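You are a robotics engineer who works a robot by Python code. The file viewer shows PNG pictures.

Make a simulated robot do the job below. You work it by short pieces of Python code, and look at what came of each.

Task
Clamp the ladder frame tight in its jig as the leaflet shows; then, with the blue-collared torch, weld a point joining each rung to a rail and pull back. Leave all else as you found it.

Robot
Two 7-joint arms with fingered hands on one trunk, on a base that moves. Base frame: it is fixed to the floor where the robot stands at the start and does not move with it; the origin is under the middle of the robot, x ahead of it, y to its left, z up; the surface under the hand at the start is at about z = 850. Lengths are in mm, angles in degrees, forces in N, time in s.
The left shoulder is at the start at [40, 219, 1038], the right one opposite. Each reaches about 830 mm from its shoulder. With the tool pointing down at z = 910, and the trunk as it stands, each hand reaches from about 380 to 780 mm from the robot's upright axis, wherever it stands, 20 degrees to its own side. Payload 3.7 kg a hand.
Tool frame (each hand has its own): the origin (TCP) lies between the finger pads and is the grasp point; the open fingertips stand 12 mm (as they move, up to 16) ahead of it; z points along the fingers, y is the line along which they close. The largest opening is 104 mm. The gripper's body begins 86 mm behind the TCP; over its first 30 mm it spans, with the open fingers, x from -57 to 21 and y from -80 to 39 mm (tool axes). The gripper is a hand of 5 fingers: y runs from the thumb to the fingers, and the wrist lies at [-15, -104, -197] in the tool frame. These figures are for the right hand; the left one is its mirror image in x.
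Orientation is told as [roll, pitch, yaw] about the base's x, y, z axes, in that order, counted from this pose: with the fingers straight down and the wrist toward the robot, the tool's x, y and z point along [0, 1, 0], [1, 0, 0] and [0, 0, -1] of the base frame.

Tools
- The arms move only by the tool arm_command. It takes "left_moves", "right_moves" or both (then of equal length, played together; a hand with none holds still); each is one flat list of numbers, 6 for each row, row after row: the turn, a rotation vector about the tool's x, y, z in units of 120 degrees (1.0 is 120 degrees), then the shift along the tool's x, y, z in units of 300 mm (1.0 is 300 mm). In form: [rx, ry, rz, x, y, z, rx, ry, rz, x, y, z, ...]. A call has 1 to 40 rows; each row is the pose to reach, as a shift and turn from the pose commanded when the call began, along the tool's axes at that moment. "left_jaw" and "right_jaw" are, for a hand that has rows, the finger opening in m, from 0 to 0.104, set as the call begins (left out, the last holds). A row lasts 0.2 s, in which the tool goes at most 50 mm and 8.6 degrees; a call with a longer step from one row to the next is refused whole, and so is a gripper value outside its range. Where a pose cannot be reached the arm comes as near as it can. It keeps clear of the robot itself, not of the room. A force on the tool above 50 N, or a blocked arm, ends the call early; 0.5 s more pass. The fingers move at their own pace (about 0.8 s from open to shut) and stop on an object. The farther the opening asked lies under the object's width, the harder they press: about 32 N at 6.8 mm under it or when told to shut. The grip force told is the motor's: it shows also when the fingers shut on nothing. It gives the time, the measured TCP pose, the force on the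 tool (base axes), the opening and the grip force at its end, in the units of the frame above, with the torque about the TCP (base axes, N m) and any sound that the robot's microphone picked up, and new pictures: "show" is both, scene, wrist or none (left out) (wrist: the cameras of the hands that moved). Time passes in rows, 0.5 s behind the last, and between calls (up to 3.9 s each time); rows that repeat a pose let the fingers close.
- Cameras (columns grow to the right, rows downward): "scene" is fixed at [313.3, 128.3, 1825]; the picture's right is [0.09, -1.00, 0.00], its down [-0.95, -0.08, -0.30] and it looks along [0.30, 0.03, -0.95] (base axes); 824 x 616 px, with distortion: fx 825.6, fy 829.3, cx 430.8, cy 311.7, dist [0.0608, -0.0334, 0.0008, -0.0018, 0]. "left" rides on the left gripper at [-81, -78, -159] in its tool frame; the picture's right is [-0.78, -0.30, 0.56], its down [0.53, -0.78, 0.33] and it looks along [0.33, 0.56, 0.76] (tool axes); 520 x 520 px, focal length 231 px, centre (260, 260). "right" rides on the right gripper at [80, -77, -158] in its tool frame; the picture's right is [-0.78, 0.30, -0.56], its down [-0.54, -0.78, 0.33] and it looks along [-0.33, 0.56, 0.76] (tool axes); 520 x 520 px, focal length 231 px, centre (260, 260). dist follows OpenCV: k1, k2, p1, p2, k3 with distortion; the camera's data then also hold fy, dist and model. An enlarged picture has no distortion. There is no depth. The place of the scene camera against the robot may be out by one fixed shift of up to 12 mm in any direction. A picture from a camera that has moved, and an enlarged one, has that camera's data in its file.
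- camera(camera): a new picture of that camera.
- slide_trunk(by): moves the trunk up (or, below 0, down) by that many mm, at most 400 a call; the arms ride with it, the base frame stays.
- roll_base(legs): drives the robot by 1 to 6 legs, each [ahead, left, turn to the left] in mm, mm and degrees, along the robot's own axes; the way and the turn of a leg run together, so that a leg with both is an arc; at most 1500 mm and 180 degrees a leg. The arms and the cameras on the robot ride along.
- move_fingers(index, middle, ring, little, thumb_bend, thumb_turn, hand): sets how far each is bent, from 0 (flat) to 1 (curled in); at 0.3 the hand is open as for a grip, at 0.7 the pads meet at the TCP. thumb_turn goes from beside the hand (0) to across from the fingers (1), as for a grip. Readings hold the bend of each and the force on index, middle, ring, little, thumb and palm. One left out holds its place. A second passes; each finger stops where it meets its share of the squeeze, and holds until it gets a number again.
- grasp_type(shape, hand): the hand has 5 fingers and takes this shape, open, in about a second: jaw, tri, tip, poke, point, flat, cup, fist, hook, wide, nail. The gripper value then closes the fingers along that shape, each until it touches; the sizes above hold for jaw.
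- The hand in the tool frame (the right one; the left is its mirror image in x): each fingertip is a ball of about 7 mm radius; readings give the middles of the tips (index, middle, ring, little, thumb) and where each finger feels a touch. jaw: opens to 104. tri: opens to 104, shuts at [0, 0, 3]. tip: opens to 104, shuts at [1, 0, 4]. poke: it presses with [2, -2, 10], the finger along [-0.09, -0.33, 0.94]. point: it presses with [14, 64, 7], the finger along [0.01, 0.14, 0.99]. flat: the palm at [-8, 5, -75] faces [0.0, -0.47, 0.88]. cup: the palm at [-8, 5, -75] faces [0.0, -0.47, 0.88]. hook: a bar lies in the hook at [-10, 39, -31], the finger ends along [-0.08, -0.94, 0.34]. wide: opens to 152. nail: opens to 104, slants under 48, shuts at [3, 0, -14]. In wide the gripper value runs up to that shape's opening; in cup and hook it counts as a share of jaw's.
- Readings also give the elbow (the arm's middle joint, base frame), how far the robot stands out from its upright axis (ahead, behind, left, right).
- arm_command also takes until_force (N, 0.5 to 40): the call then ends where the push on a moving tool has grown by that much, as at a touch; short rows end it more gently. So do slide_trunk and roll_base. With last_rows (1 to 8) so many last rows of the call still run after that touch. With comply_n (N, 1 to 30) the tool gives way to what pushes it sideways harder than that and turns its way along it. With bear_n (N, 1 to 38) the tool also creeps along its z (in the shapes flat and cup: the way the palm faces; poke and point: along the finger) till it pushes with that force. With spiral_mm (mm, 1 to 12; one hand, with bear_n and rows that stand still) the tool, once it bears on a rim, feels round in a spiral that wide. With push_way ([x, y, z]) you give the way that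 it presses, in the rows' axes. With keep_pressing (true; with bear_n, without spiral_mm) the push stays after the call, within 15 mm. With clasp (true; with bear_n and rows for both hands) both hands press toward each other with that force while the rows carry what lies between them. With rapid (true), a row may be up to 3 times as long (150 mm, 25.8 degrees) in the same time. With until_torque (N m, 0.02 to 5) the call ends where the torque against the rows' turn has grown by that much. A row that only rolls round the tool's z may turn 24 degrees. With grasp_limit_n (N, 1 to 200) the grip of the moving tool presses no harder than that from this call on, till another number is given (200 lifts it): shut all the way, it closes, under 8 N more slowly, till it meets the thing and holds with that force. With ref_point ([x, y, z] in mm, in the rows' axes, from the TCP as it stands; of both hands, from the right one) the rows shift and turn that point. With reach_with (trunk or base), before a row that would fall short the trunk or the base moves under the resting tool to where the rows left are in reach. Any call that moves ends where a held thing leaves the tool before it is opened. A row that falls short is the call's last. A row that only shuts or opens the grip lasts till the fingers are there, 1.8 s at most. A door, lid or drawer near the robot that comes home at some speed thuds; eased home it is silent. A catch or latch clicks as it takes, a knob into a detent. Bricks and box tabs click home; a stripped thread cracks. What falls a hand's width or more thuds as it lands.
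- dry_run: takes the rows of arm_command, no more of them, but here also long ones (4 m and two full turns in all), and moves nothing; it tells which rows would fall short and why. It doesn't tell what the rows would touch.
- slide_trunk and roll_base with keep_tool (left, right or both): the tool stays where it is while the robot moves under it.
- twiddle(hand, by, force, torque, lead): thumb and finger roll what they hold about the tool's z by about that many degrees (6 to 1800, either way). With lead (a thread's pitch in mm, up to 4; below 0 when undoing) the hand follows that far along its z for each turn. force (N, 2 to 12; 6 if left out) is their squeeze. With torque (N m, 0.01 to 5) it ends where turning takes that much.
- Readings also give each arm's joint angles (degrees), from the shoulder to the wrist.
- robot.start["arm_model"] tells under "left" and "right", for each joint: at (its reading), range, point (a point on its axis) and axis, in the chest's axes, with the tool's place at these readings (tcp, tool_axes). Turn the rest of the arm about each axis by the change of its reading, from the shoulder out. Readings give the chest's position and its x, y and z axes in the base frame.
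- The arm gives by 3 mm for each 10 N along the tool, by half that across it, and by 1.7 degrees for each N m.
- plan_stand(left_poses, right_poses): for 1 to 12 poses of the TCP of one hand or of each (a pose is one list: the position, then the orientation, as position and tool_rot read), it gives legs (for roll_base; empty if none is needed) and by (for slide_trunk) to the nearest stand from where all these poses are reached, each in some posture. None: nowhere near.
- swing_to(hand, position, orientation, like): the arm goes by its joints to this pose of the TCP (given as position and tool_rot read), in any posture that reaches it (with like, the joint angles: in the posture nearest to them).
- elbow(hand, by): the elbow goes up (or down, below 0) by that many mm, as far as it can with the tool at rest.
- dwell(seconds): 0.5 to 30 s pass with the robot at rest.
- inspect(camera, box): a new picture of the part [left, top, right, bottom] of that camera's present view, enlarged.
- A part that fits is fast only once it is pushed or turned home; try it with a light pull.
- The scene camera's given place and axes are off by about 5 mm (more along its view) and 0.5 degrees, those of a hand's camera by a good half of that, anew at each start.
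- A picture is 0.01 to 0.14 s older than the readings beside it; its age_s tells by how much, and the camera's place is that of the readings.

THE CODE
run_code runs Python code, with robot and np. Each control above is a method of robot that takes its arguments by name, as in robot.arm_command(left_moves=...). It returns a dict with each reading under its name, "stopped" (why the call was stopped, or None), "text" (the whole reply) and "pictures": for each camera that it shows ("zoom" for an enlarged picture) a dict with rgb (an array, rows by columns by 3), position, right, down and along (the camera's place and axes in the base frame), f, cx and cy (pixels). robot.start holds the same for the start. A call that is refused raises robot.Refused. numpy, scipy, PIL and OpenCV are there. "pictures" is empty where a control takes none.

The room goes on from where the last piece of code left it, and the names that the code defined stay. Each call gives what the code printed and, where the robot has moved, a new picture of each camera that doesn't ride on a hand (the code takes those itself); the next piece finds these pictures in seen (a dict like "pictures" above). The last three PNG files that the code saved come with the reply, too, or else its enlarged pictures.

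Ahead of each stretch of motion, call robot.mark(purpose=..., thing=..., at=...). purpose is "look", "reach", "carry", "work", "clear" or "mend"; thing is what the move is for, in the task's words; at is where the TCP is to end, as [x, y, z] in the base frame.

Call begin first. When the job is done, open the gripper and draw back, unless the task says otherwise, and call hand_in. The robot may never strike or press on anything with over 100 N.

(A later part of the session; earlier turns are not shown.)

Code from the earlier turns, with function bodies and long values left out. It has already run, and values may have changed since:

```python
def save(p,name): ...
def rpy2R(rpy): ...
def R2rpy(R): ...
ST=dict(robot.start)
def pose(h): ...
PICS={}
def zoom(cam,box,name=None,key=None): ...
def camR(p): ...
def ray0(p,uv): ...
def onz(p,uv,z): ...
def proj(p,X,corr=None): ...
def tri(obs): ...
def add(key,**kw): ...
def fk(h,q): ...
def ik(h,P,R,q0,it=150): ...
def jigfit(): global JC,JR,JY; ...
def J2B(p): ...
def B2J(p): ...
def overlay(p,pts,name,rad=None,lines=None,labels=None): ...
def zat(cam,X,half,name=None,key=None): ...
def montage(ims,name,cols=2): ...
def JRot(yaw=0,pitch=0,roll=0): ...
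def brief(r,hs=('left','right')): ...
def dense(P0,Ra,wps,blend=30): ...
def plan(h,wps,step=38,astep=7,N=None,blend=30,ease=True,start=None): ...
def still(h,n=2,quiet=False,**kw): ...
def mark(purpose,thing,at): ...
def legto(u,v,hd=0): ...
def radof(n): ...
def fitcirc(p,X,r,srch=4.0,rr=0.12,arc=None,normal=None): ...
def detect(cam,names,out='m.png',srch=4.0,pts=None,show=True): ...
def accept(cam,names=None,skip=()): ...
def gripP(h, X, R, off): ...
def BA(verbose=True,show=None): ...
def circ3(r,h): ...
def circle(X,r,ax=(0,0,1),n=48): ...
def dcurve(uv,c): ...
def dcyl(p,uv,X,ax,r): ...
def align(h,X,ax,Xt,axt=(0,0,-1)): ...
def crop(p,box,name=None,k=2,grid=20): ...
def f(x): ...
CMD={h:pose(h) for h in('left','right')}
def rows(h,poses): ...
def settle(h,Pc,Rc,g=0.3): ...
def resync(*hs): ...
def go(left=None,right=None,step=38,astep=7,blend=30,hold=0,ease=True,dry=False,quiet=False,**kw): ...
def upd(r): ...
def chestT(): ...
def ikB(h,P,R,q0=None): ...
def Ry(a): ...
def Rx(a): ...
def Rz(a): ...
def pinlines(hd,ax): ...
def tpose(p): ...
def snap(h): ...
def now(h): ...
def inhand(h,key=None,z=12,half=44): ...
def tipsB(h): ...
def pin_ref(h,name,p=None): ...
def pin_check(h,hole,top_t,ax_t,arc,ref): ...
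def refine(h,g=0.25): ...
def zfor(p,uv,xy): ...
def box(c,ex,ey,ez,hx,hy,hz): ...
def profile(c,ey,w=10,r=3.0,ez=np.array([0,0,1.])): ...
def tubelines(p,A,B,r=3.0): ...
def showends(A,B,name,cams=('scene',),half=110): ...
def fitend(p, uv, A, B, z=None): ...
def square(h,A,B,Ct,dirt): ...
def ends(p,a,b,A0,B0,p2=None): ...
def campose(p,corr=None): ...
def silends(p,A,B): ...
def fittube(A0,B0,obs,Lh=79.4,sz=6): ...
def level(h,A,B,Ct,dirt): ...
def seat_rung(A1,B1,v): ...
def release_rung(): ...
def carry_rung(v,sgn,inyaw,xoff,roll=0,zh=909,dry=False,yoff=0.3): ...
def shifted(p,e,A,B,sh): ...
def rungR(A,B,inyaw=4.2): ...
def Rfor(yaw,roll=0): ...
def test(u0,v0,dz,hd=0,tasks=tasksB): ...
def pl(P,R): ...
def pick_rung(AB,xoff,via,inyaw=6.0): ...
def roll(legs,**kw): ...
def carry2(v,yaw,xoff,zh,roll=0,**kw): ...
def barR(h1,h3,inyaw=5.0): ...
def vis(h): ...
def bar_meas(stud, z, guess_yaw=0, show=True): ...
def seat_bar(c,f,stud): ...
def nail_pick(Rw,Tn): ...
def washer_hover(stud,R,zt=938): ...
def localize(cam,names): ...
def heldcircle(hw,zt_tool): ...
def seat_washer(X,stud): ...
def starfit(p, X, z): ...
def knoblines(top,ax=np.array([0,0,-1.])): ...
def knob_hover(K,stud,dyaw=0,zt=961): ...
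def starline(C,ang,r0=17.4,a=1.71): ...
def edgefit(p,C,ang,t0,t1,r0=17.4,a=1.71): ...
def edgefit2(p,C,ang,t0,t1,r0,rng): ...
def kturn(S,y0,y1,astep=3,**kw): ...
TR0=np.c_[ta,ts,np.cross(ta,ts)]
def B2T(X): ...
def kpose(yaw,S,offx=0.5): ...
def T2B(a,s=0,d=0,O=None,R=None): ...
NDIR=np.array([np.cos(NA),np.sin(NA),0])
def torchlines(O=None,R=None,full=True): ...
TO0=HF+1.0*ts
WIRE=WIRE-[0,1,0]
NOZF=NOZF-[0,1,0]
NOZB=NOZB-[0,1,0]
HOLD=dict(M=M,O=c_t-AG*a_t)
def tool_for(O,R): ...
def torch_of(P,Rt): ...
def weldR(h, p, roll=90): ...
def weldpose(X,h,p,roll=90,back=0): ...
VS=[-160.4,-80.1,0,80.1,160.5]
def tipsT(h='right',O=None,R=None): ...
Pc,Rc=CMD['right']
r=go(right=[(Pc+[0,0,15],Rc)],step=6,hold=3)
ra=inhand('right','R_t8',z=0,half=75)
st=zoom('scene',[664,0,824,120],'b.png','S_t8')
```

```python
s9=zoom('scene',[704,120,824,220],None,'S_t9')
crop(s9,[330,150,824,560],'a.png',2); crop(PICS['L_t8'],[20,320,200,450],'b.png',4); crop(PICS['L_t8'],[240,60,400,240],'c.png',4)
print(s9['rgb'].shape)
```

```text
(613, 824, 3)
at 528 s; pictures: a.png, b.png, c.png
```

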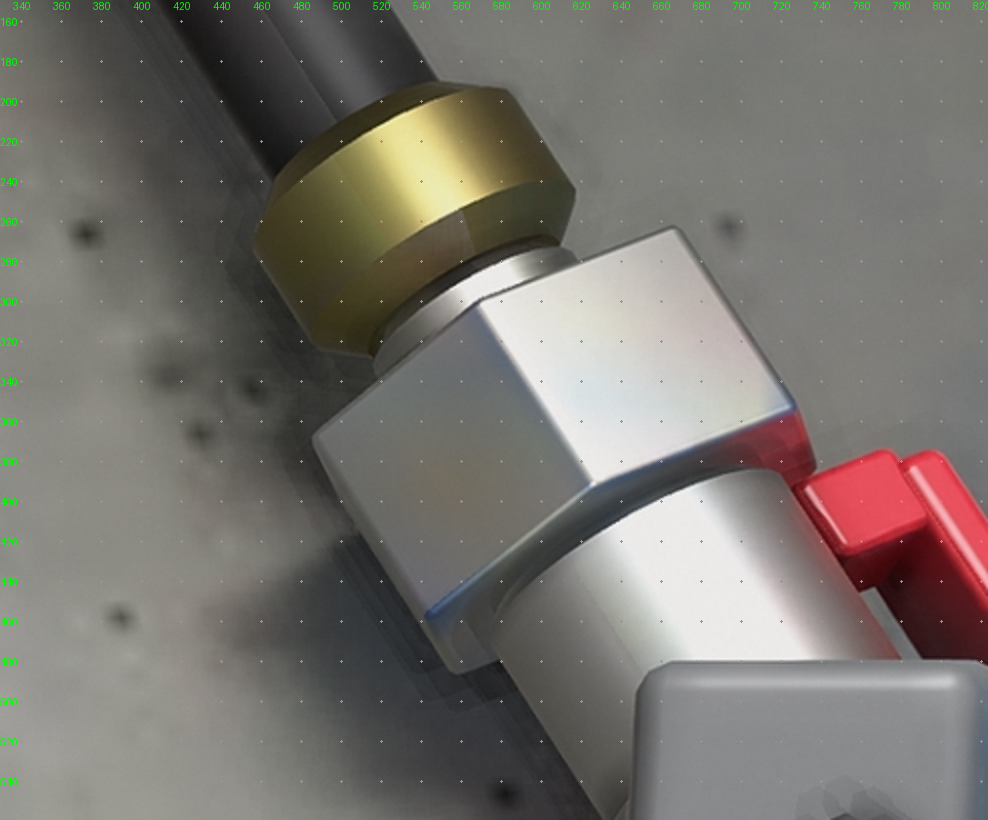

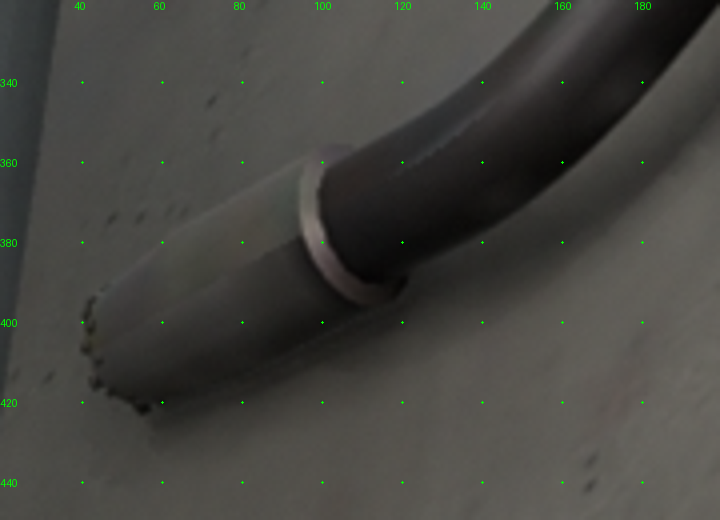

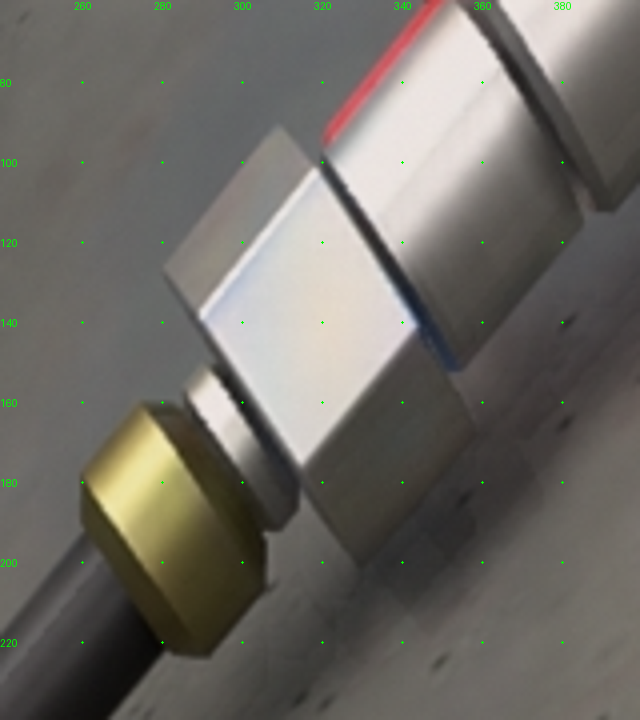

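```python
from scipy.optimize import least_squares
from scipy.spatial.transform import Rotation as Rot_
FEAT=dict(hexFL=[11.3,-11.4,-19.8],hexFR=[11.3,11.4,-19.8],hexBL=[-11.3,-11.4,-19.8],hexBR=[-11.3,11.4,-19.8],hexFLm=[11.3,-22.8,0],hexBLm=[-11.3,-22.8,0],hexFRm=[11.3,22.8,0],hexBRm=[-11.3,22.8,0],
 wire=WIRE,nozb=NOZB,nozf=NOZF,levF=[-16.5,30,-7],levBo=[-71,30,-7],levBb=[-71.5,24.8,6.5],levBi=[-71.5,24.8,-7],bFL=[-143,-11.2,-19.8],bFR=[-143,11.2,-19.8],bFLm=[-143,-22.6,0])
def fit_torch(obs,O0,R0):
    def f(x):
        R=Rot_.from_rotvec(x[3:]).as_matrix()@R0; O=O0+x[:3]; e=[]
        for p,k,uv,*w_ in obs:
            X=O+R@np.array(FEAT[k],float); o,_=campose(p); sc=np.linalg.norm(X-o)/p['f']
            e+=list((proj(p,X)-np.array(uv))*sc*(w_[0] if w_ else 1))
        return e
    s=least_squares(f,np.zeros(6),x_scale=[1,1,1,.01,.01,.01]); R=Rot_.from_rotvec(s.x[3:]).as_matrix()@R0
    print('res',np.round(np.hypot(s.fun[0::2],s.fun[1::2]),1)); return O0+s.x[:3],R
def tdesc(O,R):
    a=JR.T@R[:,0]; s=JR.T@R[:,1]; print('O',B2J(O),'head',round(np.degrees(np.arctan2(a[1],a[0])),1),'pitch',round(-np.degrees(np.arcsin(a[2])),1),'s down',round(-np.degrees(np.arcsin(s[2])),1),'wire',B2J(O+R@WIRE),'nozf',B2J(O+R@NOZF))
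L8,S8,R8=PICS['L_t8'],PICS['S_t8'],PICS['R_t8']
obs=[(s9,'hexFL',(569,299)),(s9,'hexFR',(668,263)),(s9,'hexBL',(626,392)),(s9,'hexBR',(727,353)),(s9,'hexFLm',(486,368)),(s9,'hexBLm',(543,458)),
(S8,'wire',(497,69)),(S8,'nozb',(428,314)),(L8,'nozb',(108,375),.7),(L8,'hexFL',(289,139),.7),(L8,'hexBL',(319,101),.7),(L8,'hexFLm',(315,176),.7),(L8,'hexBLm',(344,141),.7),(L8,'hexFR',(280,127),.7),(R8,'levBo',(321,163),.5),(R8,'levF',(213,8),.5)]
O1,R1_=fit_torch(obs,TO0,TR0); tdesc(O1,R1_); tdesc(TO0,TR0); print(tipsT('right',O1,R1_))
overlay(R8,[],'a.png',lines=torchlines(O1,R1_)); overlay(L8,[],'b.png',lines=torchlines(O1,R1_))
P,Rt=now('right'); print(np.round(Rt.T@R1_,3), Rt.T@(O1-P))
```

```text
res [0.3 0.1 0.8 0.2 0.3 0.5 0.5 0.5 0.5 0.8 0.3 0.4 0.5 0.8 0.3 0.4]
O [ 155.96 -425.25  878.91] head 14.9 pitch 4.5 s down 0.2 wire [ 419.23 -448.56  858.98] nozf [ 406.39 -442.15  859.87]
O [ 153.72 -411.48  869.5 ] head 27.7 pitch -0.0 s down -0.0 wire [ 416.36 -375.8   869.5 ] nozf [ 402.38 -372.4   869.5 ]
[[ -45.2   44.6   -3.5]
 [ -84.9   21.3    5.1]
 [-103.7   23.     3.7]
 [-121.4   21.9  -14.4]
 [ -90.5  -20.1    4.9]]
[[ 0.79 -0.58 -0.17]
 [ 0.58  0.81 -0.09]
 [ 0.19 -0.03  0.98]] [67.43 47.57 17.15]
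at 528 s; pictures: a.png, b.png
```

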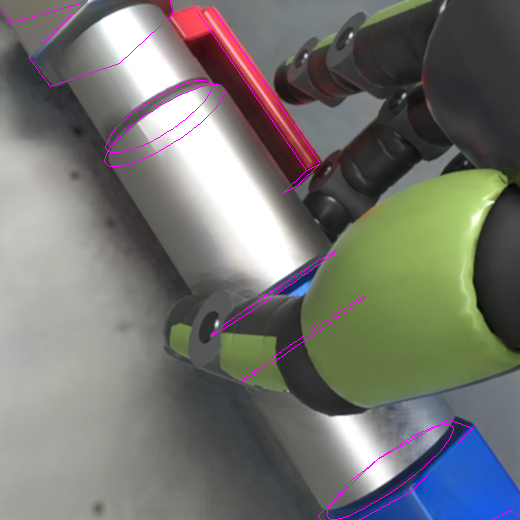

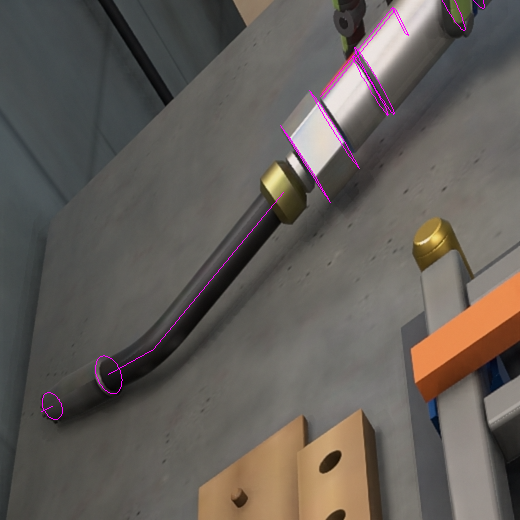

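```python
Pc,Rc=CMD['right']
r=go(right=[(Pc+[0,0,45],Rc)],step=10,hold=3); print(ST['right_bend'],ST['right_touch'],ST['right_fingertips'],ST['right_mean force'])
ra=inhand('right','R_t10',z=0,half=75)
Pn,Rn=now('right'); Op=O1+[0,0,45]
st=zoom('scene',[664,0,824,120],None,'S_t10'); lt=zat('left',T2B(60,0,0,Op,R1_),60,None,'L_t10')
overlay(ra,[],'a.png',lines=torchlines(Op,R1_)); overlay(st,[],'b.png',lines=torchlines(Op,R1_)); overlay(lt,[],'c.png',lines=torchlines(Op,R1_))
```

```text
t 529.7 stopped: None
  right J [  74.25 -446.82  931.1 ] rot [  6.6   -2.9  -39.53] F [-1.91 -0.32 -9.  ] T [ 0.03 -0.05 -0.01] gap 61.9 grip 33.8 ff [0.0, 15.8, 10.9, 7.7, 33.3, 0.1] q [ 112.   43. -102.   99. -112.   75.  -99.]
  > right joints allow a turn about the tool's z of: [110.0, -50.0]
[0.32, 0.61, 0.7, 0.79, 0.67, 0.98] [None, [-10.3, 13.0, 5.4], [-26.7, 4.5, 0.5], [-32.1, -10.3, -18.7], [4.2, -17.8, 0.9]] [[6.1, 58.0, 3.8], [-13.2, 15.4, 5.1], [-30.1, 7.4, 1.6], [-37.2, -9.5, -24.6], [6.8, -19.4, 4.9]] [-1.66, -0.9, -10.52]
at 530 s; pictures: scene, a.png, b.png, c.png
```

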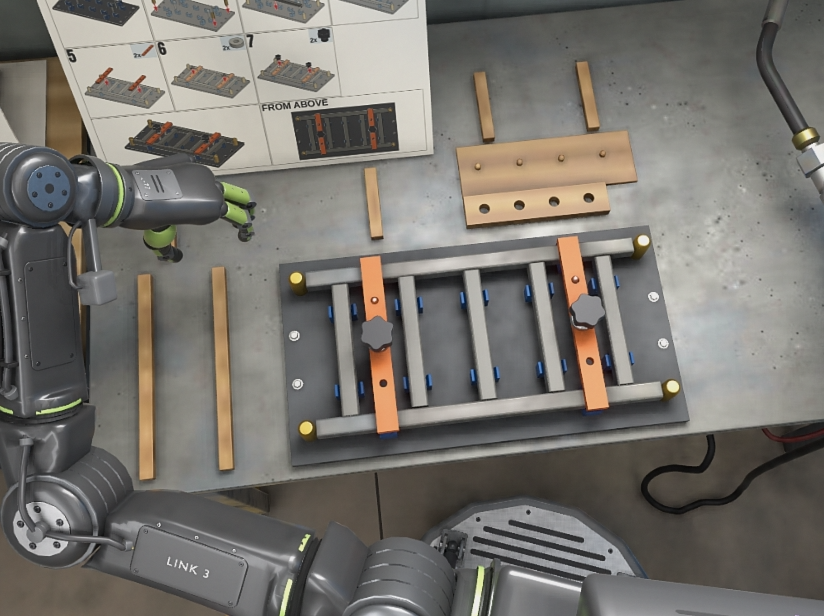

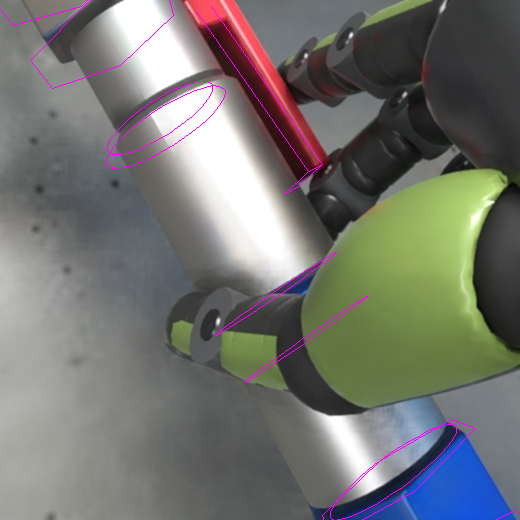

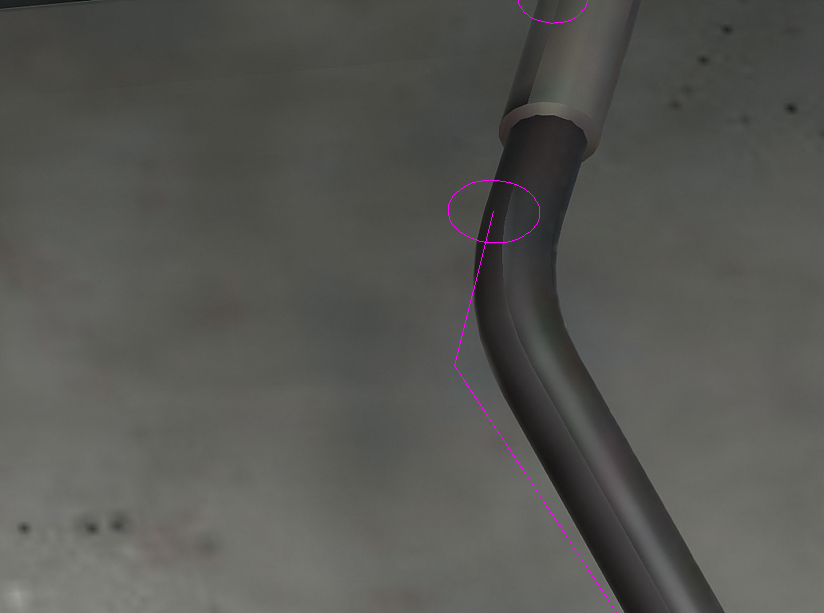

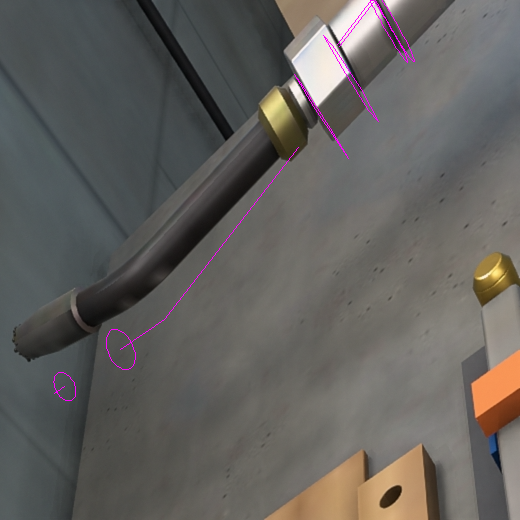

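```python
L10,S10,R10=PICS['L_t10'],PICS['S_t10'],PICS['R_t10']
crop(L10,[240,0,400,180],'c.png',4)
obs=[(S10,'nozb',(549,133)),(L10,'nozb',(88,311),.7),(L10,'nozf',(25,343),.5),(L10,'hexFL',(294,62),.7),(L10,'hexBL',(324,28),.7),(L10,'hexFLm',(320,101),.7),(L10,'hexBLm',(350,68),.7),(R10,'levBo',(327,160),.5),(R10,'levBb',(301,188),.5),(R10,'bFR',(463,430),.3)]
O2,R2_=fit_torch(obs,Op,R1_); tdesc(O2,R2_); print(tipsT('right',O2,R2_))
overlay(R10,[],'a.png',lines=torchlines(O2,R2_)); overlay(L10,[],'b.png',lines=torchlines(O2,R2_))
def sethold(O,R):
    P,Rt=CMD['right']; HOLD['M']=Rt.T@R; HOLD['O']=Rt.T@(O-P); print('M',np.round(HOLD['M'],2).tolist(),'O',HOLD['O'],'wire in tool',HOLD['O']+HOLD['M']@WIRE)
sethold(O2,R2_)
```

```text
res [0.8 1.4 1.2 1.7 2.5 2.8 2.  1.  0.8 0.8]
O [ 157.72 -430.72  931.5 ] head 15.5 pitch -2.2 s down 2.9 wire [ 421.93 -451.2   936.44] nozf [ 408.99 -444.94  936.5 ]
[[ -45.1   38.1   -3. ]
 [ -85.2   14.5    2.2]
 [-103.8   17.6    0.3]
 [-121.6    7.4  -24.3]
 [ -88.9  -25.5    3.2]]
M [[0.81, -0.58, -0.05], [0.58, 0.82, -0.07], [0.08, 0.02, 1.0]] O [65.14 53.33 10.21] wire in tool [215.72 270.27  32.9 ]
at 530 s; pictures: c.png, a.png, b.png
```

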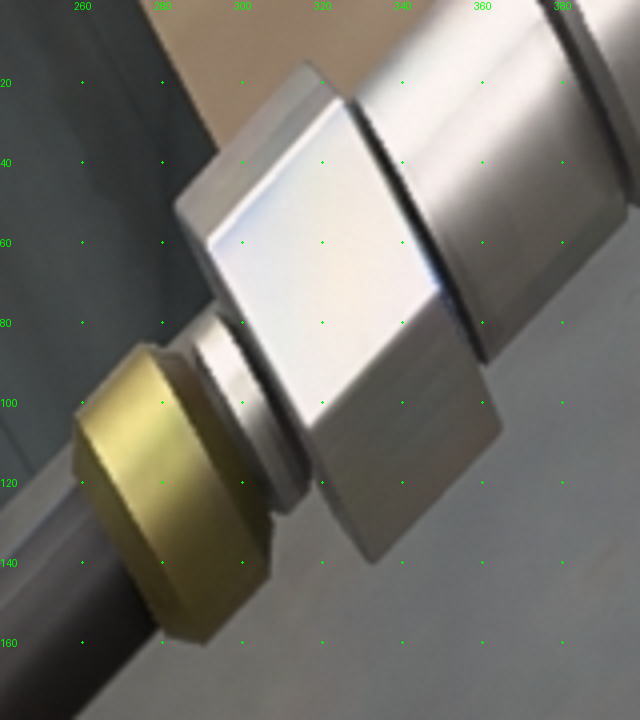

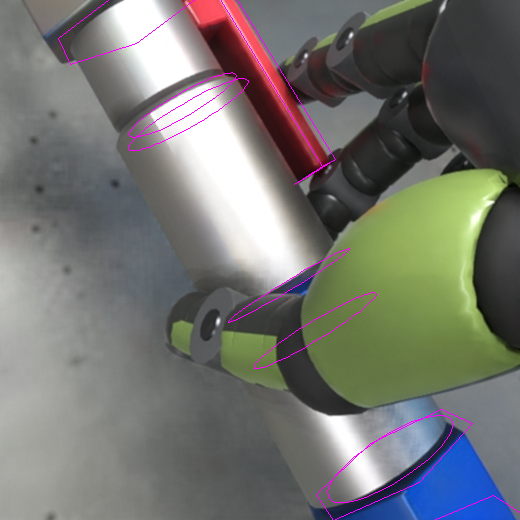

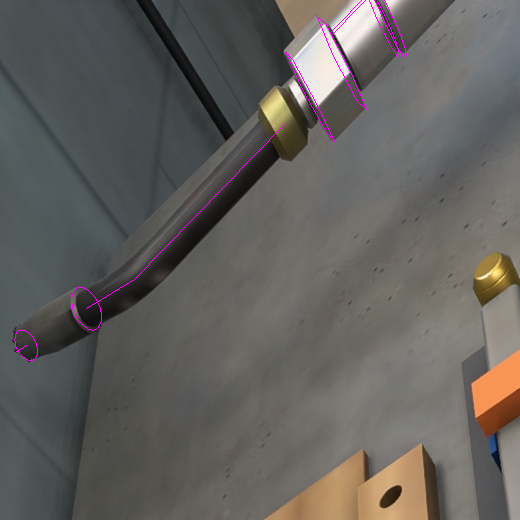

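```python
obs=[(S10,'nozb',(549,133)),(L10,'nozb',(88,311),.7),(L10,'nozf',(25,343),.3),(L10,'hexFL',(292,61),.7),(L10,'hexBL',(325,24),.7),(L10,'hexFLm',(317,107),.7),(L10,'hexBLm',(350,72),.7),(L10,'hexFR',(283,50),.7),(L10,'hexBR',(317,15),.7),(R10,'levBo',(327,160),1),(R10,'levBb',(301,188),1),(R10,'bFR',(463,430),.3)]
O2,R2_=fit_torch(obs,Op,R1_); tdesc(O2,R2_); print(tipsT('right',O2,R2_)); sethold(O2,R2_)
def chain(W,q=None):
    q=ST['right_joint angles'] if q is None else q
    for w_ in W:
        res=ikB('right',w_[0],w_[1],q); q=res[0]; O,R=torch_of(w_[0],w_[1]); print('  tcp',np.round(B2J(w_[0])),'q',q,'err',res[1],'margin',res[2],'elbow',np.round(res[3]),'hose',np.round(B2J(O-210*R[:,0])))
    return q
for H,Pp in((0,50),(10,50),(10,55)):
    print(H,Pp)
    W=[weldpose(J2B(X),h,p,ro)+(30,) for X,h,p,ro in (((385,-425,975),14,5,15),((310,-350,990),12,17,40),((210,-260,990),H,32,68),((110,-180,975),H,Pp-4,87),((82,-160.4,940),H,Pp,90))]
    q=chain(W); chain([weldpose(J2B([80,v,894]),H,Pp,90) for v in (VS[0],0,VS[4])],q)
```

```text
res [1.  1.  0.4 0.4 0.2 0.2 0.3 0.6 0.6 1.5 1.9 0.6]
O [ 157.46 -428.25  932.94] head 14.7 pitch -1.2 s down 0.5 wire [ 421.36 -452.56  937.2 ] nozf [ 408.51 -446.1   937.07]
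[[ -45.    41.3    0.7]
 [ -85.3   18.1    5.7]
 [-103.9   21.6    4.2]
 [-122.2   12.6  -20.5]
 [ -89.6  -21.8    5.1]]
M [[0.8, -0.59, -0.09], [0.59, 0.81, -0.04], [0.1, -0.02, 0.99]] O [67.05 51.63  8.9 ] wire in tool [214.4  270.73  32.01]
0 50
  tcp [  42. -418. 1028.] q [ 121.   39.  -96.   86.  -87.   88. -109.] err 0.0 margin 27 elbow [-290. -537. 1156.] hose [ -78. -451. 1038.]
  tcp [  -0. -344. 1145.] q [ 132.   26. -101.   59.  -53.  106. -106.] err 0.0 margin 9 elbow [-272. -475. 1220.] hose [-117. -370. 1180.]
  tcp [ -28. -226. 1240.] q [134.  20. -91.  53. -30. 109. -62.] err 0.0 margin 6 elbow [-260. -447. 1235.] hose [-135. -226. 1304.]
  tcp [ -56. -176. 1280.] q [128.  23. -77.  64. -24.  98. -31.] err 0.0 margin 17 elbow [-257. -469. 1214.] hose [-144. -175. 1368.]
  tcp [ -62. -161. 1256.] q [124.  26. -74.  73. -25.  92. -24.] err 0.0 margin 23 elbow [-254. -486. 1193.] hose [-144. -160. 1350.]
  tcp [ -64. -161. 1210.] q [119.  31. -73.  84. -27.  86. -24.] err 0.0 margin 29 elbow [-257. -508. 1166.] hose [-146. -160. 1304.]
  tcp [ -64.   -1. 1210.] q [120.  10. -70.  82. -35.  72. -12.] err 0.0 margin 33 elbow [-197. -415. 1189.] hose [-146.    0. 1304.]
  tcp [ -64.  160. 1210.] q [130. -14. -75.  62. -32.  64. -12.] err 0.0 margin 9 elbow [-189. -276. 1221.] hose [-146.  160. 1304.]
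10 50
  tcp [  42. -418. 1028.] q [ 121.   39.  -96.   86.  -87.   88. -109.] err 0.0 margin 27 elbow [-290. -537. 1156.] hose [ -78. -451. 1038.]
  tcp [  -0. -344. 1145.] q [ 132.   26. -101.   59.  -53.  106. -106.] err 0.0 margin 9 elbow [-272. -475. 1220.] hose [-117. -370. 1180.]
  tcp [ -30. -268. 1240.] q [ 136.   15. -108.   39.  -19.  115.  -83.] err 21.3 margin 0 elbow [-255. -425. 1245.] hose [-136. -287. 1304.]
  tcp [ -54. -205. 1280.] q [129.  20. -83.  51. -18. 111. -44.] err 0.0 margin 4 elbow [-247. -451. 1219.] hose [-141. -219. 1368.]
  tcp [ -60. -186. 1256.] q [125.  23. -80.  62. -18. 103. -37.] err 0.0 margin 12 elbow [-246. -472. 1199.] hose [-141. -200. 1350.]
  tcp [ -62. -186. 1210.] q [120.  28. -79.  74. -21.  97. -38.] err 0.0 margin 18 elbow [-251. -497. 1174.] hose [-143. -200. 1304.]
  tcp [ -62.  -26. 1210.] q [120.  10. -74.  74. -27.  82. -27.] err 0.0 margin 33 elbow [-196. -414. 1189.] hose [-143.  -39. 1304.]
  tcp [ -62.  135. 1210.] q [128. -14. -77.  56. -24.  74. -26.] err 0.0 margin 9 elbow [-182. -279. 1213.] hose [-143.  121. 1304.]
10 55
  tcp [  42. -418. 1028.] q [ 121.   39.  -96.   86.  -87.   88. -109.] err 0.0 margin 27 elbow [-290. -537. 1156.] hose [ -78. -451. 1038.]
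  tcp [  -0. -344. 1145.] q [ 132.   26. -101.   59.  -53.  106. -106.] err 0.0 margin 9 elbow [-272. -475. 1220.] hose [-117. -370. 1180.]
  tcp [ -30. -268. 1240.] q [ 136.   15. -108.   39.  -19.  115.  -83.] err 21.3 margin 0 elbow [-255. -425. 1245.] hose [-136. -287. 1304.]
  tcp [ -27. -200. 1293.] q [132.   6. -94.  25. -10. 115. -48.] err 46.4 margin 0 elbow [-219. -383. 1235.] hose [-106. -213. 1389.]
  tcp [ -32. -181. 1267.] q [126.  14. -83.  46. -16. 112. -37.] err 0.0 margin 3 elbow [-222. -428. 1212.] hose [-105. -193. 1368.]
  tcp [ -34. -181. 1221.] q [122.  20. -83.  60. -18. 104. -38.] err 0.0 margin 11 elbow [-228. -463. 1187.] hose [-107. -193. 1322.]
  tcp [ -34.  -21. 1221.] q [122.   3. -77.  60. -22.  89. -29.] err 0.0 margin 26 elbow [-187. -379. 1198.] hose [-107.  -33. 1322.]
  tcp [ -34.  140. 1221.] q [129. -23. -80.  35. -18.  86. -30.] err 1.9 margin 0 elbow [-185. -229. 1208.] hose [-107.  128. 1322.]
at 530 s; pictures: none, as the robot has not moved
```

```python
W=[weldpose(J2B(X),h,p,ro)+(30,) for X,h,p,ro in (((385,-440,972),11,5,15),((315,-375,985),4,17,42),((215,-275,990),-3,32,70))]
chain(W); d=go(right=W,step=30,astep=5,dry=True)
if 'every row is in reach' in d['text']:
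    r=go(right=W,step=30,astep=5,hold=2); print(ST['right_bend'],ST['right_touch'],ST['right_fingertips'],ST['right_mean force'])
    Op,Rp=torch_of(*CMD['right'])
    ra=inhand('right','R_t11',z=0,half=75); overlay(ra,[],'a.png',lines=torchlines(Op,Rp))
    lt=snap('left'); overlay(lt,[],'b.png',lines=torchlines(Op,Rp)); save(snap('right'),'c.png')
```

```text
tcp [  43. -416. 1025.] q [ 121.   38.  -97.   87.  -87.   88. -105.] err 0.0 margin 27 elbow [-288. -535. 1158.] hose [ -79. -441. 1035.]
  tcp [  10. -328. 1142.] q [ 132.   26. -100.   62.  -53.  104.  -95.] err 0.0 margin 11 elbow [-270. -476. 1219.] hose [-110. -337. 1177.]
  tcp [ -20. -231. 1241.] q [133.  22. -90.  55. -31. 106. -59.] err 0.0 margin 9 elbow [-263. -456. 1230.] hose [-127. -226. 1305.]
19 rows; every row is in reach
right fingertips at the last pose, as now bent (base frame): [[620.0, -156.0, 1186.0], [595.0, -146.0, 1223.0], [579.0, -153.0, 1232.0], [575.0, -174.0, 1255.0], [609.0, -131.0, 1259.0]]
t 535.3 stopped: None
  right J [ -19.99 -230.92 1241.7 ] rot [ 11.    70.3  -75.83] F [ -1.     0.11 -10.7 ] T [ 0.01 -0.23  0.06] gap 56.9 grip 25.5 ff [2.1, 14.7, 12.9, 0.1, 20.8, 0.0] q [131.  22. -85.  55. -34. 108. -56.]
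  > right joints allow a turn about the tool's z of: [10.0, -140.0]
[0.31, 0.57, 0.64, 0.8, 0.67, 1.0] [[10.1, 46.9, -8.0], [-12.1, 17.6, 6.2], [-31.5, 8.5, 0.9], None, [2.4, -12.0, 0.5]] [[5.4, 56.0, 4.0], [-12.7, 21.6, 7.6], [-32.1, 11.6, 1.7], [-33.9, -8.8, -27.1], [4.8, -14.8, 4.0]] [0.01, -0.05, -10.94]
at 536 s; pictures: scene, a.png, b.png, c.png
```

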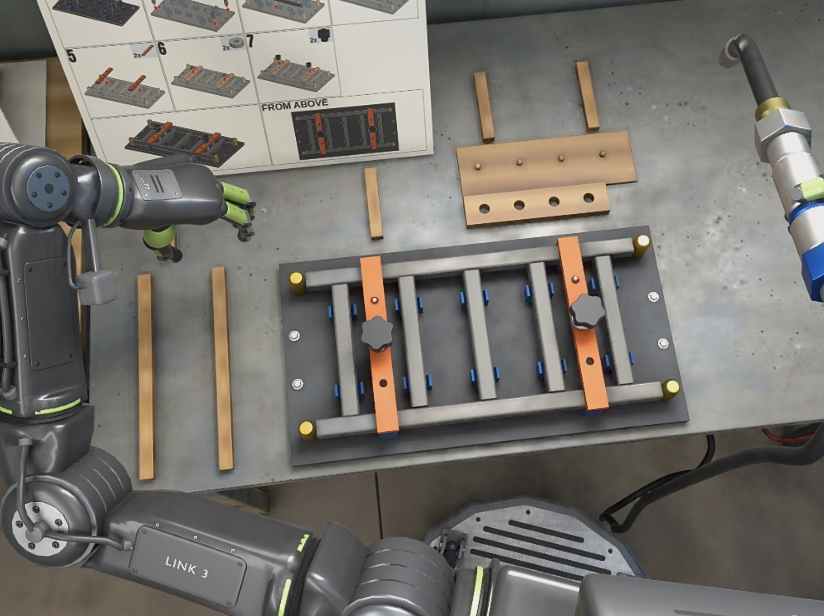

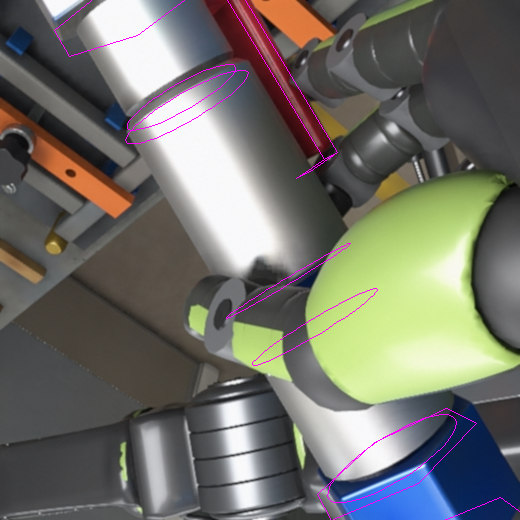

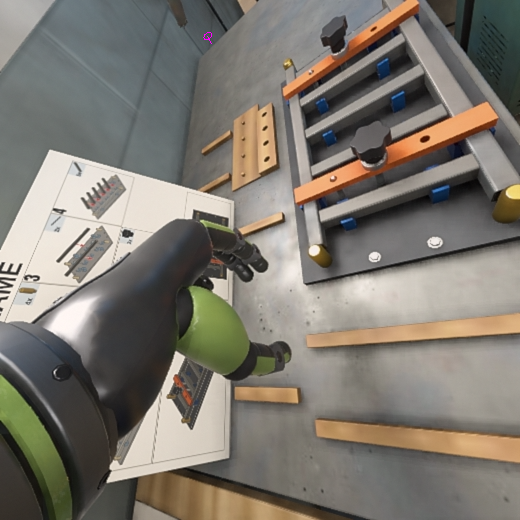

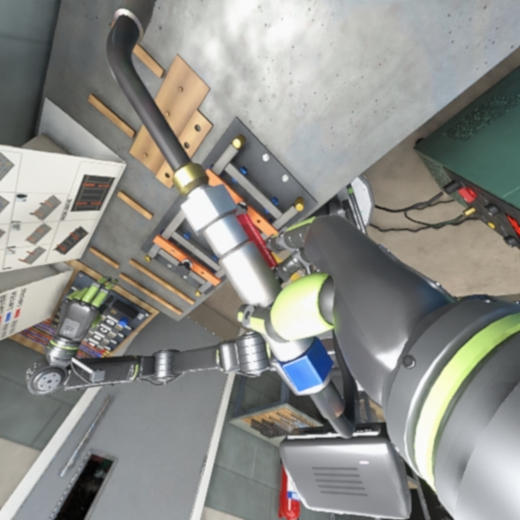

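```python
s11=zoom('scene',[684,20,824,170],None,'S_t11'); l11=zoom('left',[140,0,230,90],None,'L_t11'); r11=zoom('right',[140,140,300,300],None,'R_t11b')
crop(s11,[100,0,824,613],'a.png',1.3); crop(l11,[120,0,400,280],'b.png',2.5); crop(r11,[60,40,500,480],'c.png',2)
```

```text
at 538 s; pictures: a.png, b.png, c.png
```

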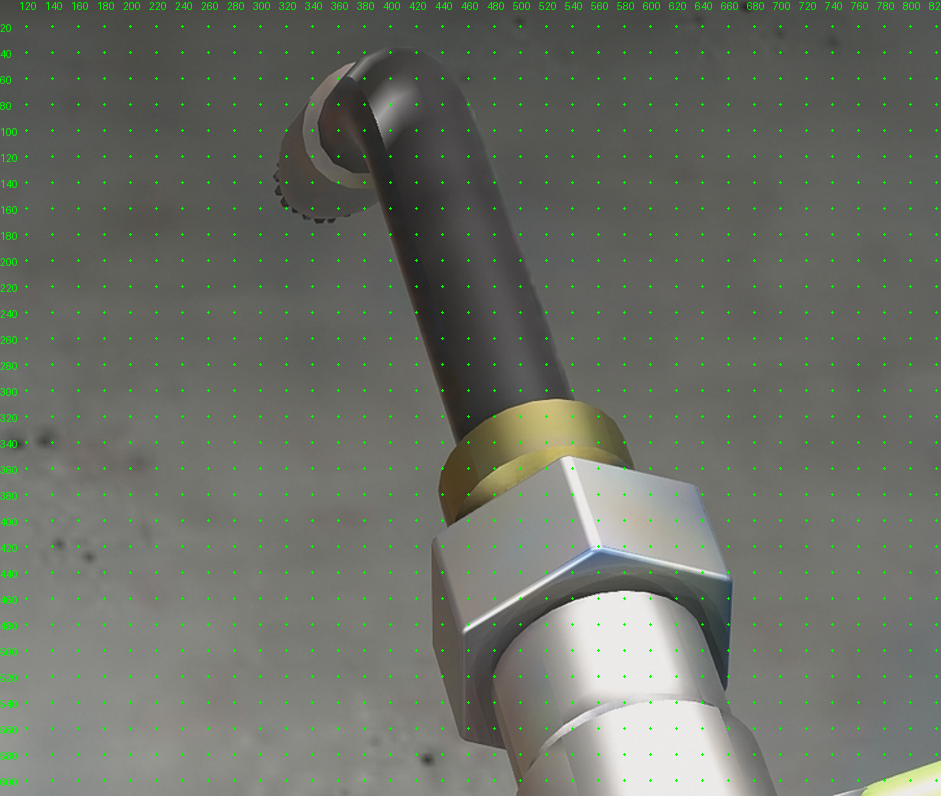

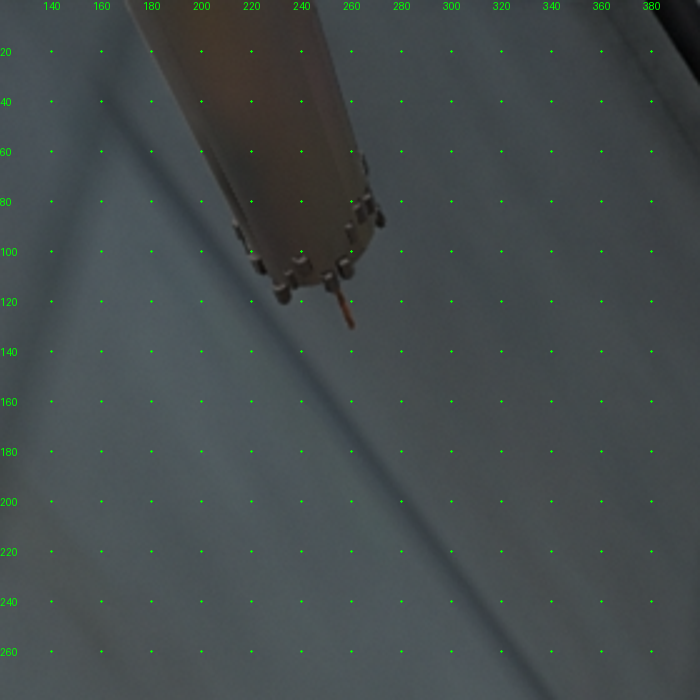

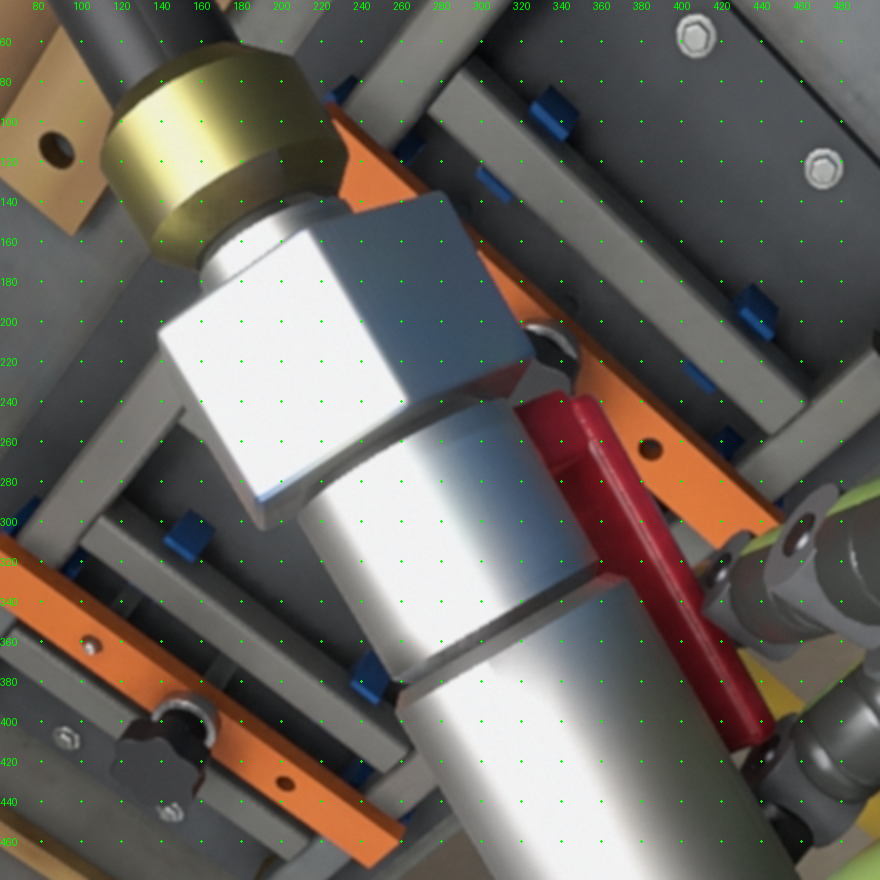

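```python
FEAT.update(hexFLb=[11.3,-11.4,19.8],hexBLb=[-11.3,-11.4,19.8])
obs=[(s11,'hexFLm',(536,350)),(s11,'hexBLm',(560,420)),(s11,'hexFL',(635,373)),(s11,'hexBL',(662,445)),(s11,'hexFLb',(432,415)),(s11,'hexBLb',(456,484)),(s11,'nozb',(378,96),.5),(l11,'wire',(260,130),.7),
(r11,'hexFL',(213,155),.7),(r11,'hexBL',(264,240),.7),(r11,'hexFR',(280,136),.7),(r11,'hexBR',(327,219),.7),(r11,'hexFLm',(139,206),.7),(r11,'hexBLm',(188,290),.7)]
O3,R3_=fit_torch(obs,Op,Rp); tdesc(O3,R3_); tdesc(Op,Rp); print(tipsT('right',O3,R3_)); sethold(O3,R3_)
overlay(r11,[],'a.png',lines=torchlines(O3,R3_)); overlay(s11,[],'b.png',lines=torchlines(O3,R3_))
```

```text
res [0.3 0.3 0.6 0.5 0.2 0.5 0.8 0.4 0.1 0.3 0.4 0.5 0.4 0.2]
O [  55.69 -247.09 1206.38] head -10.1 pitch 21.7 s down 61.2 wire [ 247.42 -311.77 1035.17] nozf [ 241.35 -307.47 1047.48]
O [  50.48 -235.45 1194.02] head -3.0 pitch 32.0 s down 52.8 wire [ 215. -275.  990.] nozf [ 210.75 -271.52 1003.29]
[[ -53.8   41.5    5.8]
 [ -86.2   19.9    8.3]
 [-107.6   20.     0.9]
 [-116.8    1.3  -27.7]
 [ -87.9  -20.5    6.8]]
M [[0.88, -0.48, 0.08], [0.48, 0.88, -0.01], [-0.07, 0.05, 1.0]] O [72.33 44.18 -6.34] wire in tool [247.41 242.8  -18.72]
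at 538 s; pictures: a.png, b.png
```

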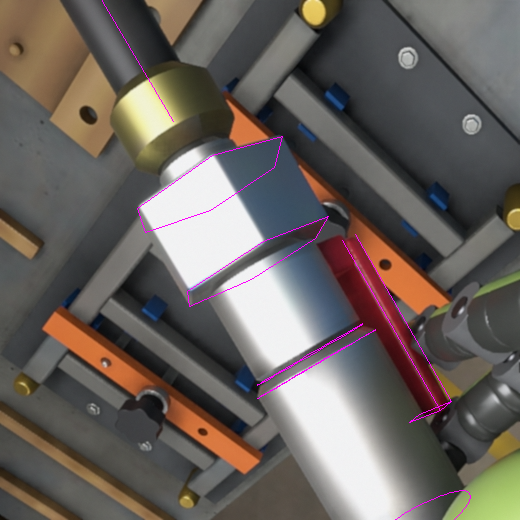

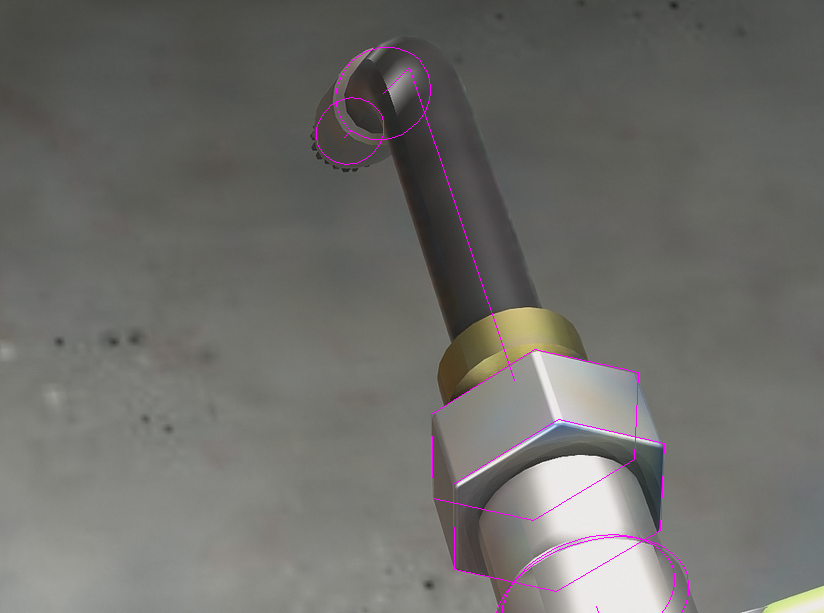

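```python
W=[weldpose(J2B(X),h,p,ro)+(30,) for X,h,p,ro in (((150,-220,1000),-8,38,82),((80,-160.4,950),-6,48,90))]
q=chain(W); chain([weldpose(J2B([80,v,894]),-6,48,90) for v in (VS[0],0,VS[4])],q)
d=go(right=W,step=25,astep=4,dry=True)
```

```text
tcp [ -52. -178. 1279.] q [129.  21. -80.  58. -21. 103. -36.] err 0.0 margin 12 elbow [-249. -455. 1219.] hose [-152. -165. 1353.]
  tcp [ -73. -144. 1261.] q [121.  25. -71.  74. -20.  90. -22.] err 0.0 margin 25 elbow [-242. -483. 1183.] hose [-159. -135. 1352.]
  tcp [ -73. -144. 1205.] q [115.  30. -72.  85. -23.  84. -23.] err 0.0 margin 31 elbow [-244. -506. 1150.] hose [-159. -135. 1296.]
  tcp [ -73.   17. 1205.] q [117.   9. -70.  83. -31.  69. -13.] err 0.0 margin 32 elbow [-185. -411. 1174.] hose [-159.   25. 1296.]
  tcp [ -73.  177. 1205.] q [127. -15. -77.  63. -25.  61. -16.] err 0.0 margin 8 elbow [-179. -271. 1210.] hose [-159.  186. 1296.]
10 rows; every row is in reach
right fingertips at the last pose, as now bent (base frame): [[524.0, -67.0, 1205.0], [517.0, -65.0, 1245.0], [501.0, -72.0, 1259.0], [507.0, -97.0, 1275.0], [545.0, -63.0, 1274.0]]
at 538 s; pictures: scene
```

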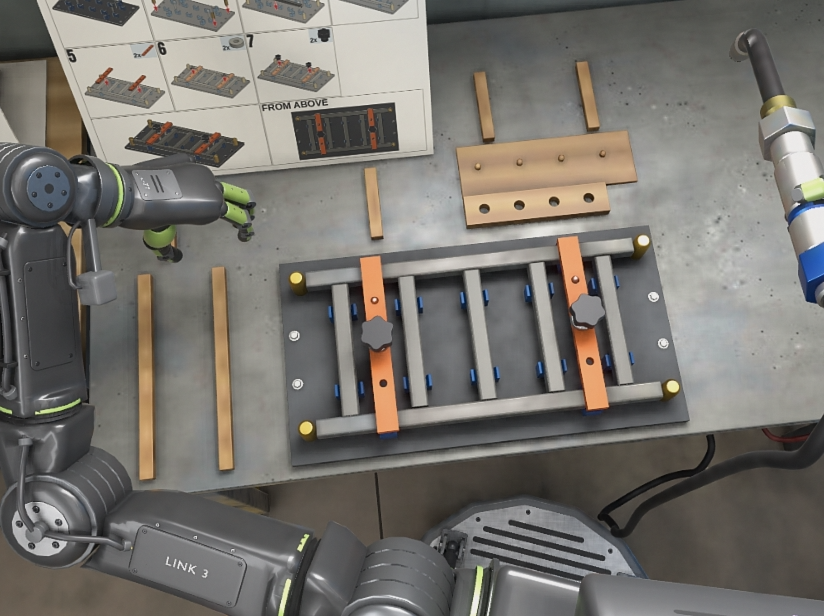

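```python
def steadypose(O,R,beta,gam=0,an=112,off=(0,-0.5,1.5)):
    a,s,d=R.T; b=np.radians(beta); g=np.radians(gam)
    z=-d*np.cos(b)+s*np.sin(b); y=np.cross(z,a); z2=z*np.cos(g)+a*np.sin(g); Rt=np.c_[np.cross(y,z2),y,z2]
    return O+an*a-Rt@np.array(off,float),Rt
def weldtorch(X,h,p,roll=90,back=0):
    R=weldR(h,p,roll); return np.array(X)-back*(R@NDIR)-R@WIRE,R
camL=np.array([-81,-78,-159.]); AL=np.array([[-0.78,-0.30,0.56],[0.53,-0.78,0.33],[0.33,0.56,0.76]])
for beta,gam in((15,25),(30,15),(30,30),(45,0),(45,15),(45,30),(60,15)):
    out=[]; q=np.array(ST['left_joint angles'])
    for v in (VS[4],0,VS[0]):
        O,R=weldtorch(J2B([80,v,894]),-6,48); P,Rt=steadypose(O,R,beta,gam); res=ikB('left',P,Rt,q); q=res[0]; out.append((res[1],res[2],res[0].astype(int).tolist()))
    x=AL@(Rt.T@(O+R@WIRE-P)-camL); wr=P+Rt@np.array([15,-104,-197.])
    print(beta,gam,out,'tip px',np.round(260+231*x[:2]/x[2]),'tcp',np.round(B2J(P)),'wrist',np.round(B2J(wr)),'cam',np.round(B2J(P+Rt@camL)))
```

```text
15 25 [(np.float64(0.0), 17, [138, 116, -109, 111, 147, -55, -16]), (np.float64(0.0), 15, [119, 98, -106, 129, 142, -17, -9]), (np.float64(0.0), 12, [137, 60, -134, 131, 152, 21, -7])] tip px [245. 442.] tcp [  56. -157. 1057.] wrist [  -8.   57. 1074.] cam [ -59.  -18. 1131.]
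30 15 [(np.float64(0.0), 1, [127, 102, -107, 96, 163, -71, -28]), (np.float64(0.9), 0, [72, 89, -59, 114, 164, -40, -27]), (np.float64(0.0), 28, [58, 53, -36, 116, 100, -37, 25])] tip px [239. 434.] tcp [  56. -157. 1057.] wrist [  60.   64. 1089.] cam [  -8.    5. 1145.]
30 30 [(np.float64(0.0), 16, [126, 106, -98, 104, 148, -65, -23]), (np.float64(0.0), 23, [94, 92, -74, 121, 139, -34, -8]), (np.float64(0.0), 21, [85, 62, -64, 123, 82, -31, 47])] tip px [271. 421.] tcp [  56. -157. 1058.] wrist [  20.   54. 1121.] cam [ -45.  -23. 1156.]
45 0 [(np.float64(0.0), 16, [32, 68, 7, 80, 148, -99, -8]), (np.float64(0.0), 28, [44, 44, 3, 96, 124, -87, 9]), (np.float64(0.0), 42, [54, 28, -15, 96, 108, -73, 14])] tip px [215. 425.] tcp [  57. -157. 1057.] wrist [ 137.   48. 1090.] cam [  63.   11. 1156.]
45 15 [(np.float64(0.0), 2, [97, 92, -77, 87, 162, -84, -31]), (np.float64(0.0), 35, [45, 54, -1, 103, 121, -80, 6]), (np.float64(0.0), 40, [60, 37, -23, 104, 101, -68, 17])] tip px [248. 414.] tcp [  56. -157. 1058.] wrist [ 101.   50. 1127.] cam [  21.   -4. 1172.]
45 30 [(np.float64(0.0), 14, [109, 96, -82, 95, 150, -78, -29]), (np.float64(0.0), 33, [63, 78, -33, 111, 131, -58, -5]), (np.float64(0.0), 33, [72, 48, -40, 111, 96, -59, 22])] tip px [280. 402.] tcp [  56. -157. 1058.] wrist [  59.   43. 1156.] cam [ -21.  -25. 1178.]
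60 15 [(np.float64(0.0), 14, [71, 79, -38, 79, 148, -101, -23]), (np.float64(0.0), 25, [63, 55, -21, 93, 127, -90, -1]), (np.float64(0.0), 36, [73, 35, -34, 90, 111, -79, 8])] tip px [253. 394.] tcp [  56. -158. 1058.] wrist [ 137.   22. 1163.] cam [  47.  -22. 1197.]
at 538 s; pictures: none, as the robot has not moved
```

```python
r=upd(robot.dwell(seconds=0.5)); brief(r,['right']); print(ST['right_bend'],ST['right_touch'],ST['right_fingertips'])
s12=zoom('scene',[684,20,824,170],None,'S_t12'); r12=zoom('right',[140,140,300,300],None,'R_t12b'); l12=zoom('left',[140,0,230,90],None,'L_t12')
overlay(r12,[],'a.png',lines=torchlines(O3,R3_)); overlay(s12,[],'b.png',lines=torchlines(O3,R3_)); overlay(l12,[],'c.png',lines=torchlines(O3,R3_))
```

```text
t 538.1 stopped: None
  right J [ -19.99 -230.92 1241.8 ] rot [ 10.9   70.4  -75.93] F [ -0.44  -0.62 -11.5 ] T [-0.04 -0.19  0.  ] gap 57.4 grip 32.8 ff [3.7, 15.5, 14.7, 10.1, 22.8, 0.0] q [131.  22. -85.  55. -34. 108. -56.]
[0.31, 0.56, 0.62, 0.76, 0.66, 1.0] [[10.3, 47.2, -8.4], [-11.1, 17.7, 6.0], [-31.7, 10.8, 2.1], [-33.2, -4.1, -15.8], [0.1, -12.0, 3.2]] [[5.4, 56.0, 4.0], [-13.0, 21.7, 7.1], [-33.7, 15.0, 3.3], [-39.1, -2.0, -21.7], [3.1, -15.1, 4.0]]
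at 538 s; pictures: scene, a.png, b.png, c.png
```

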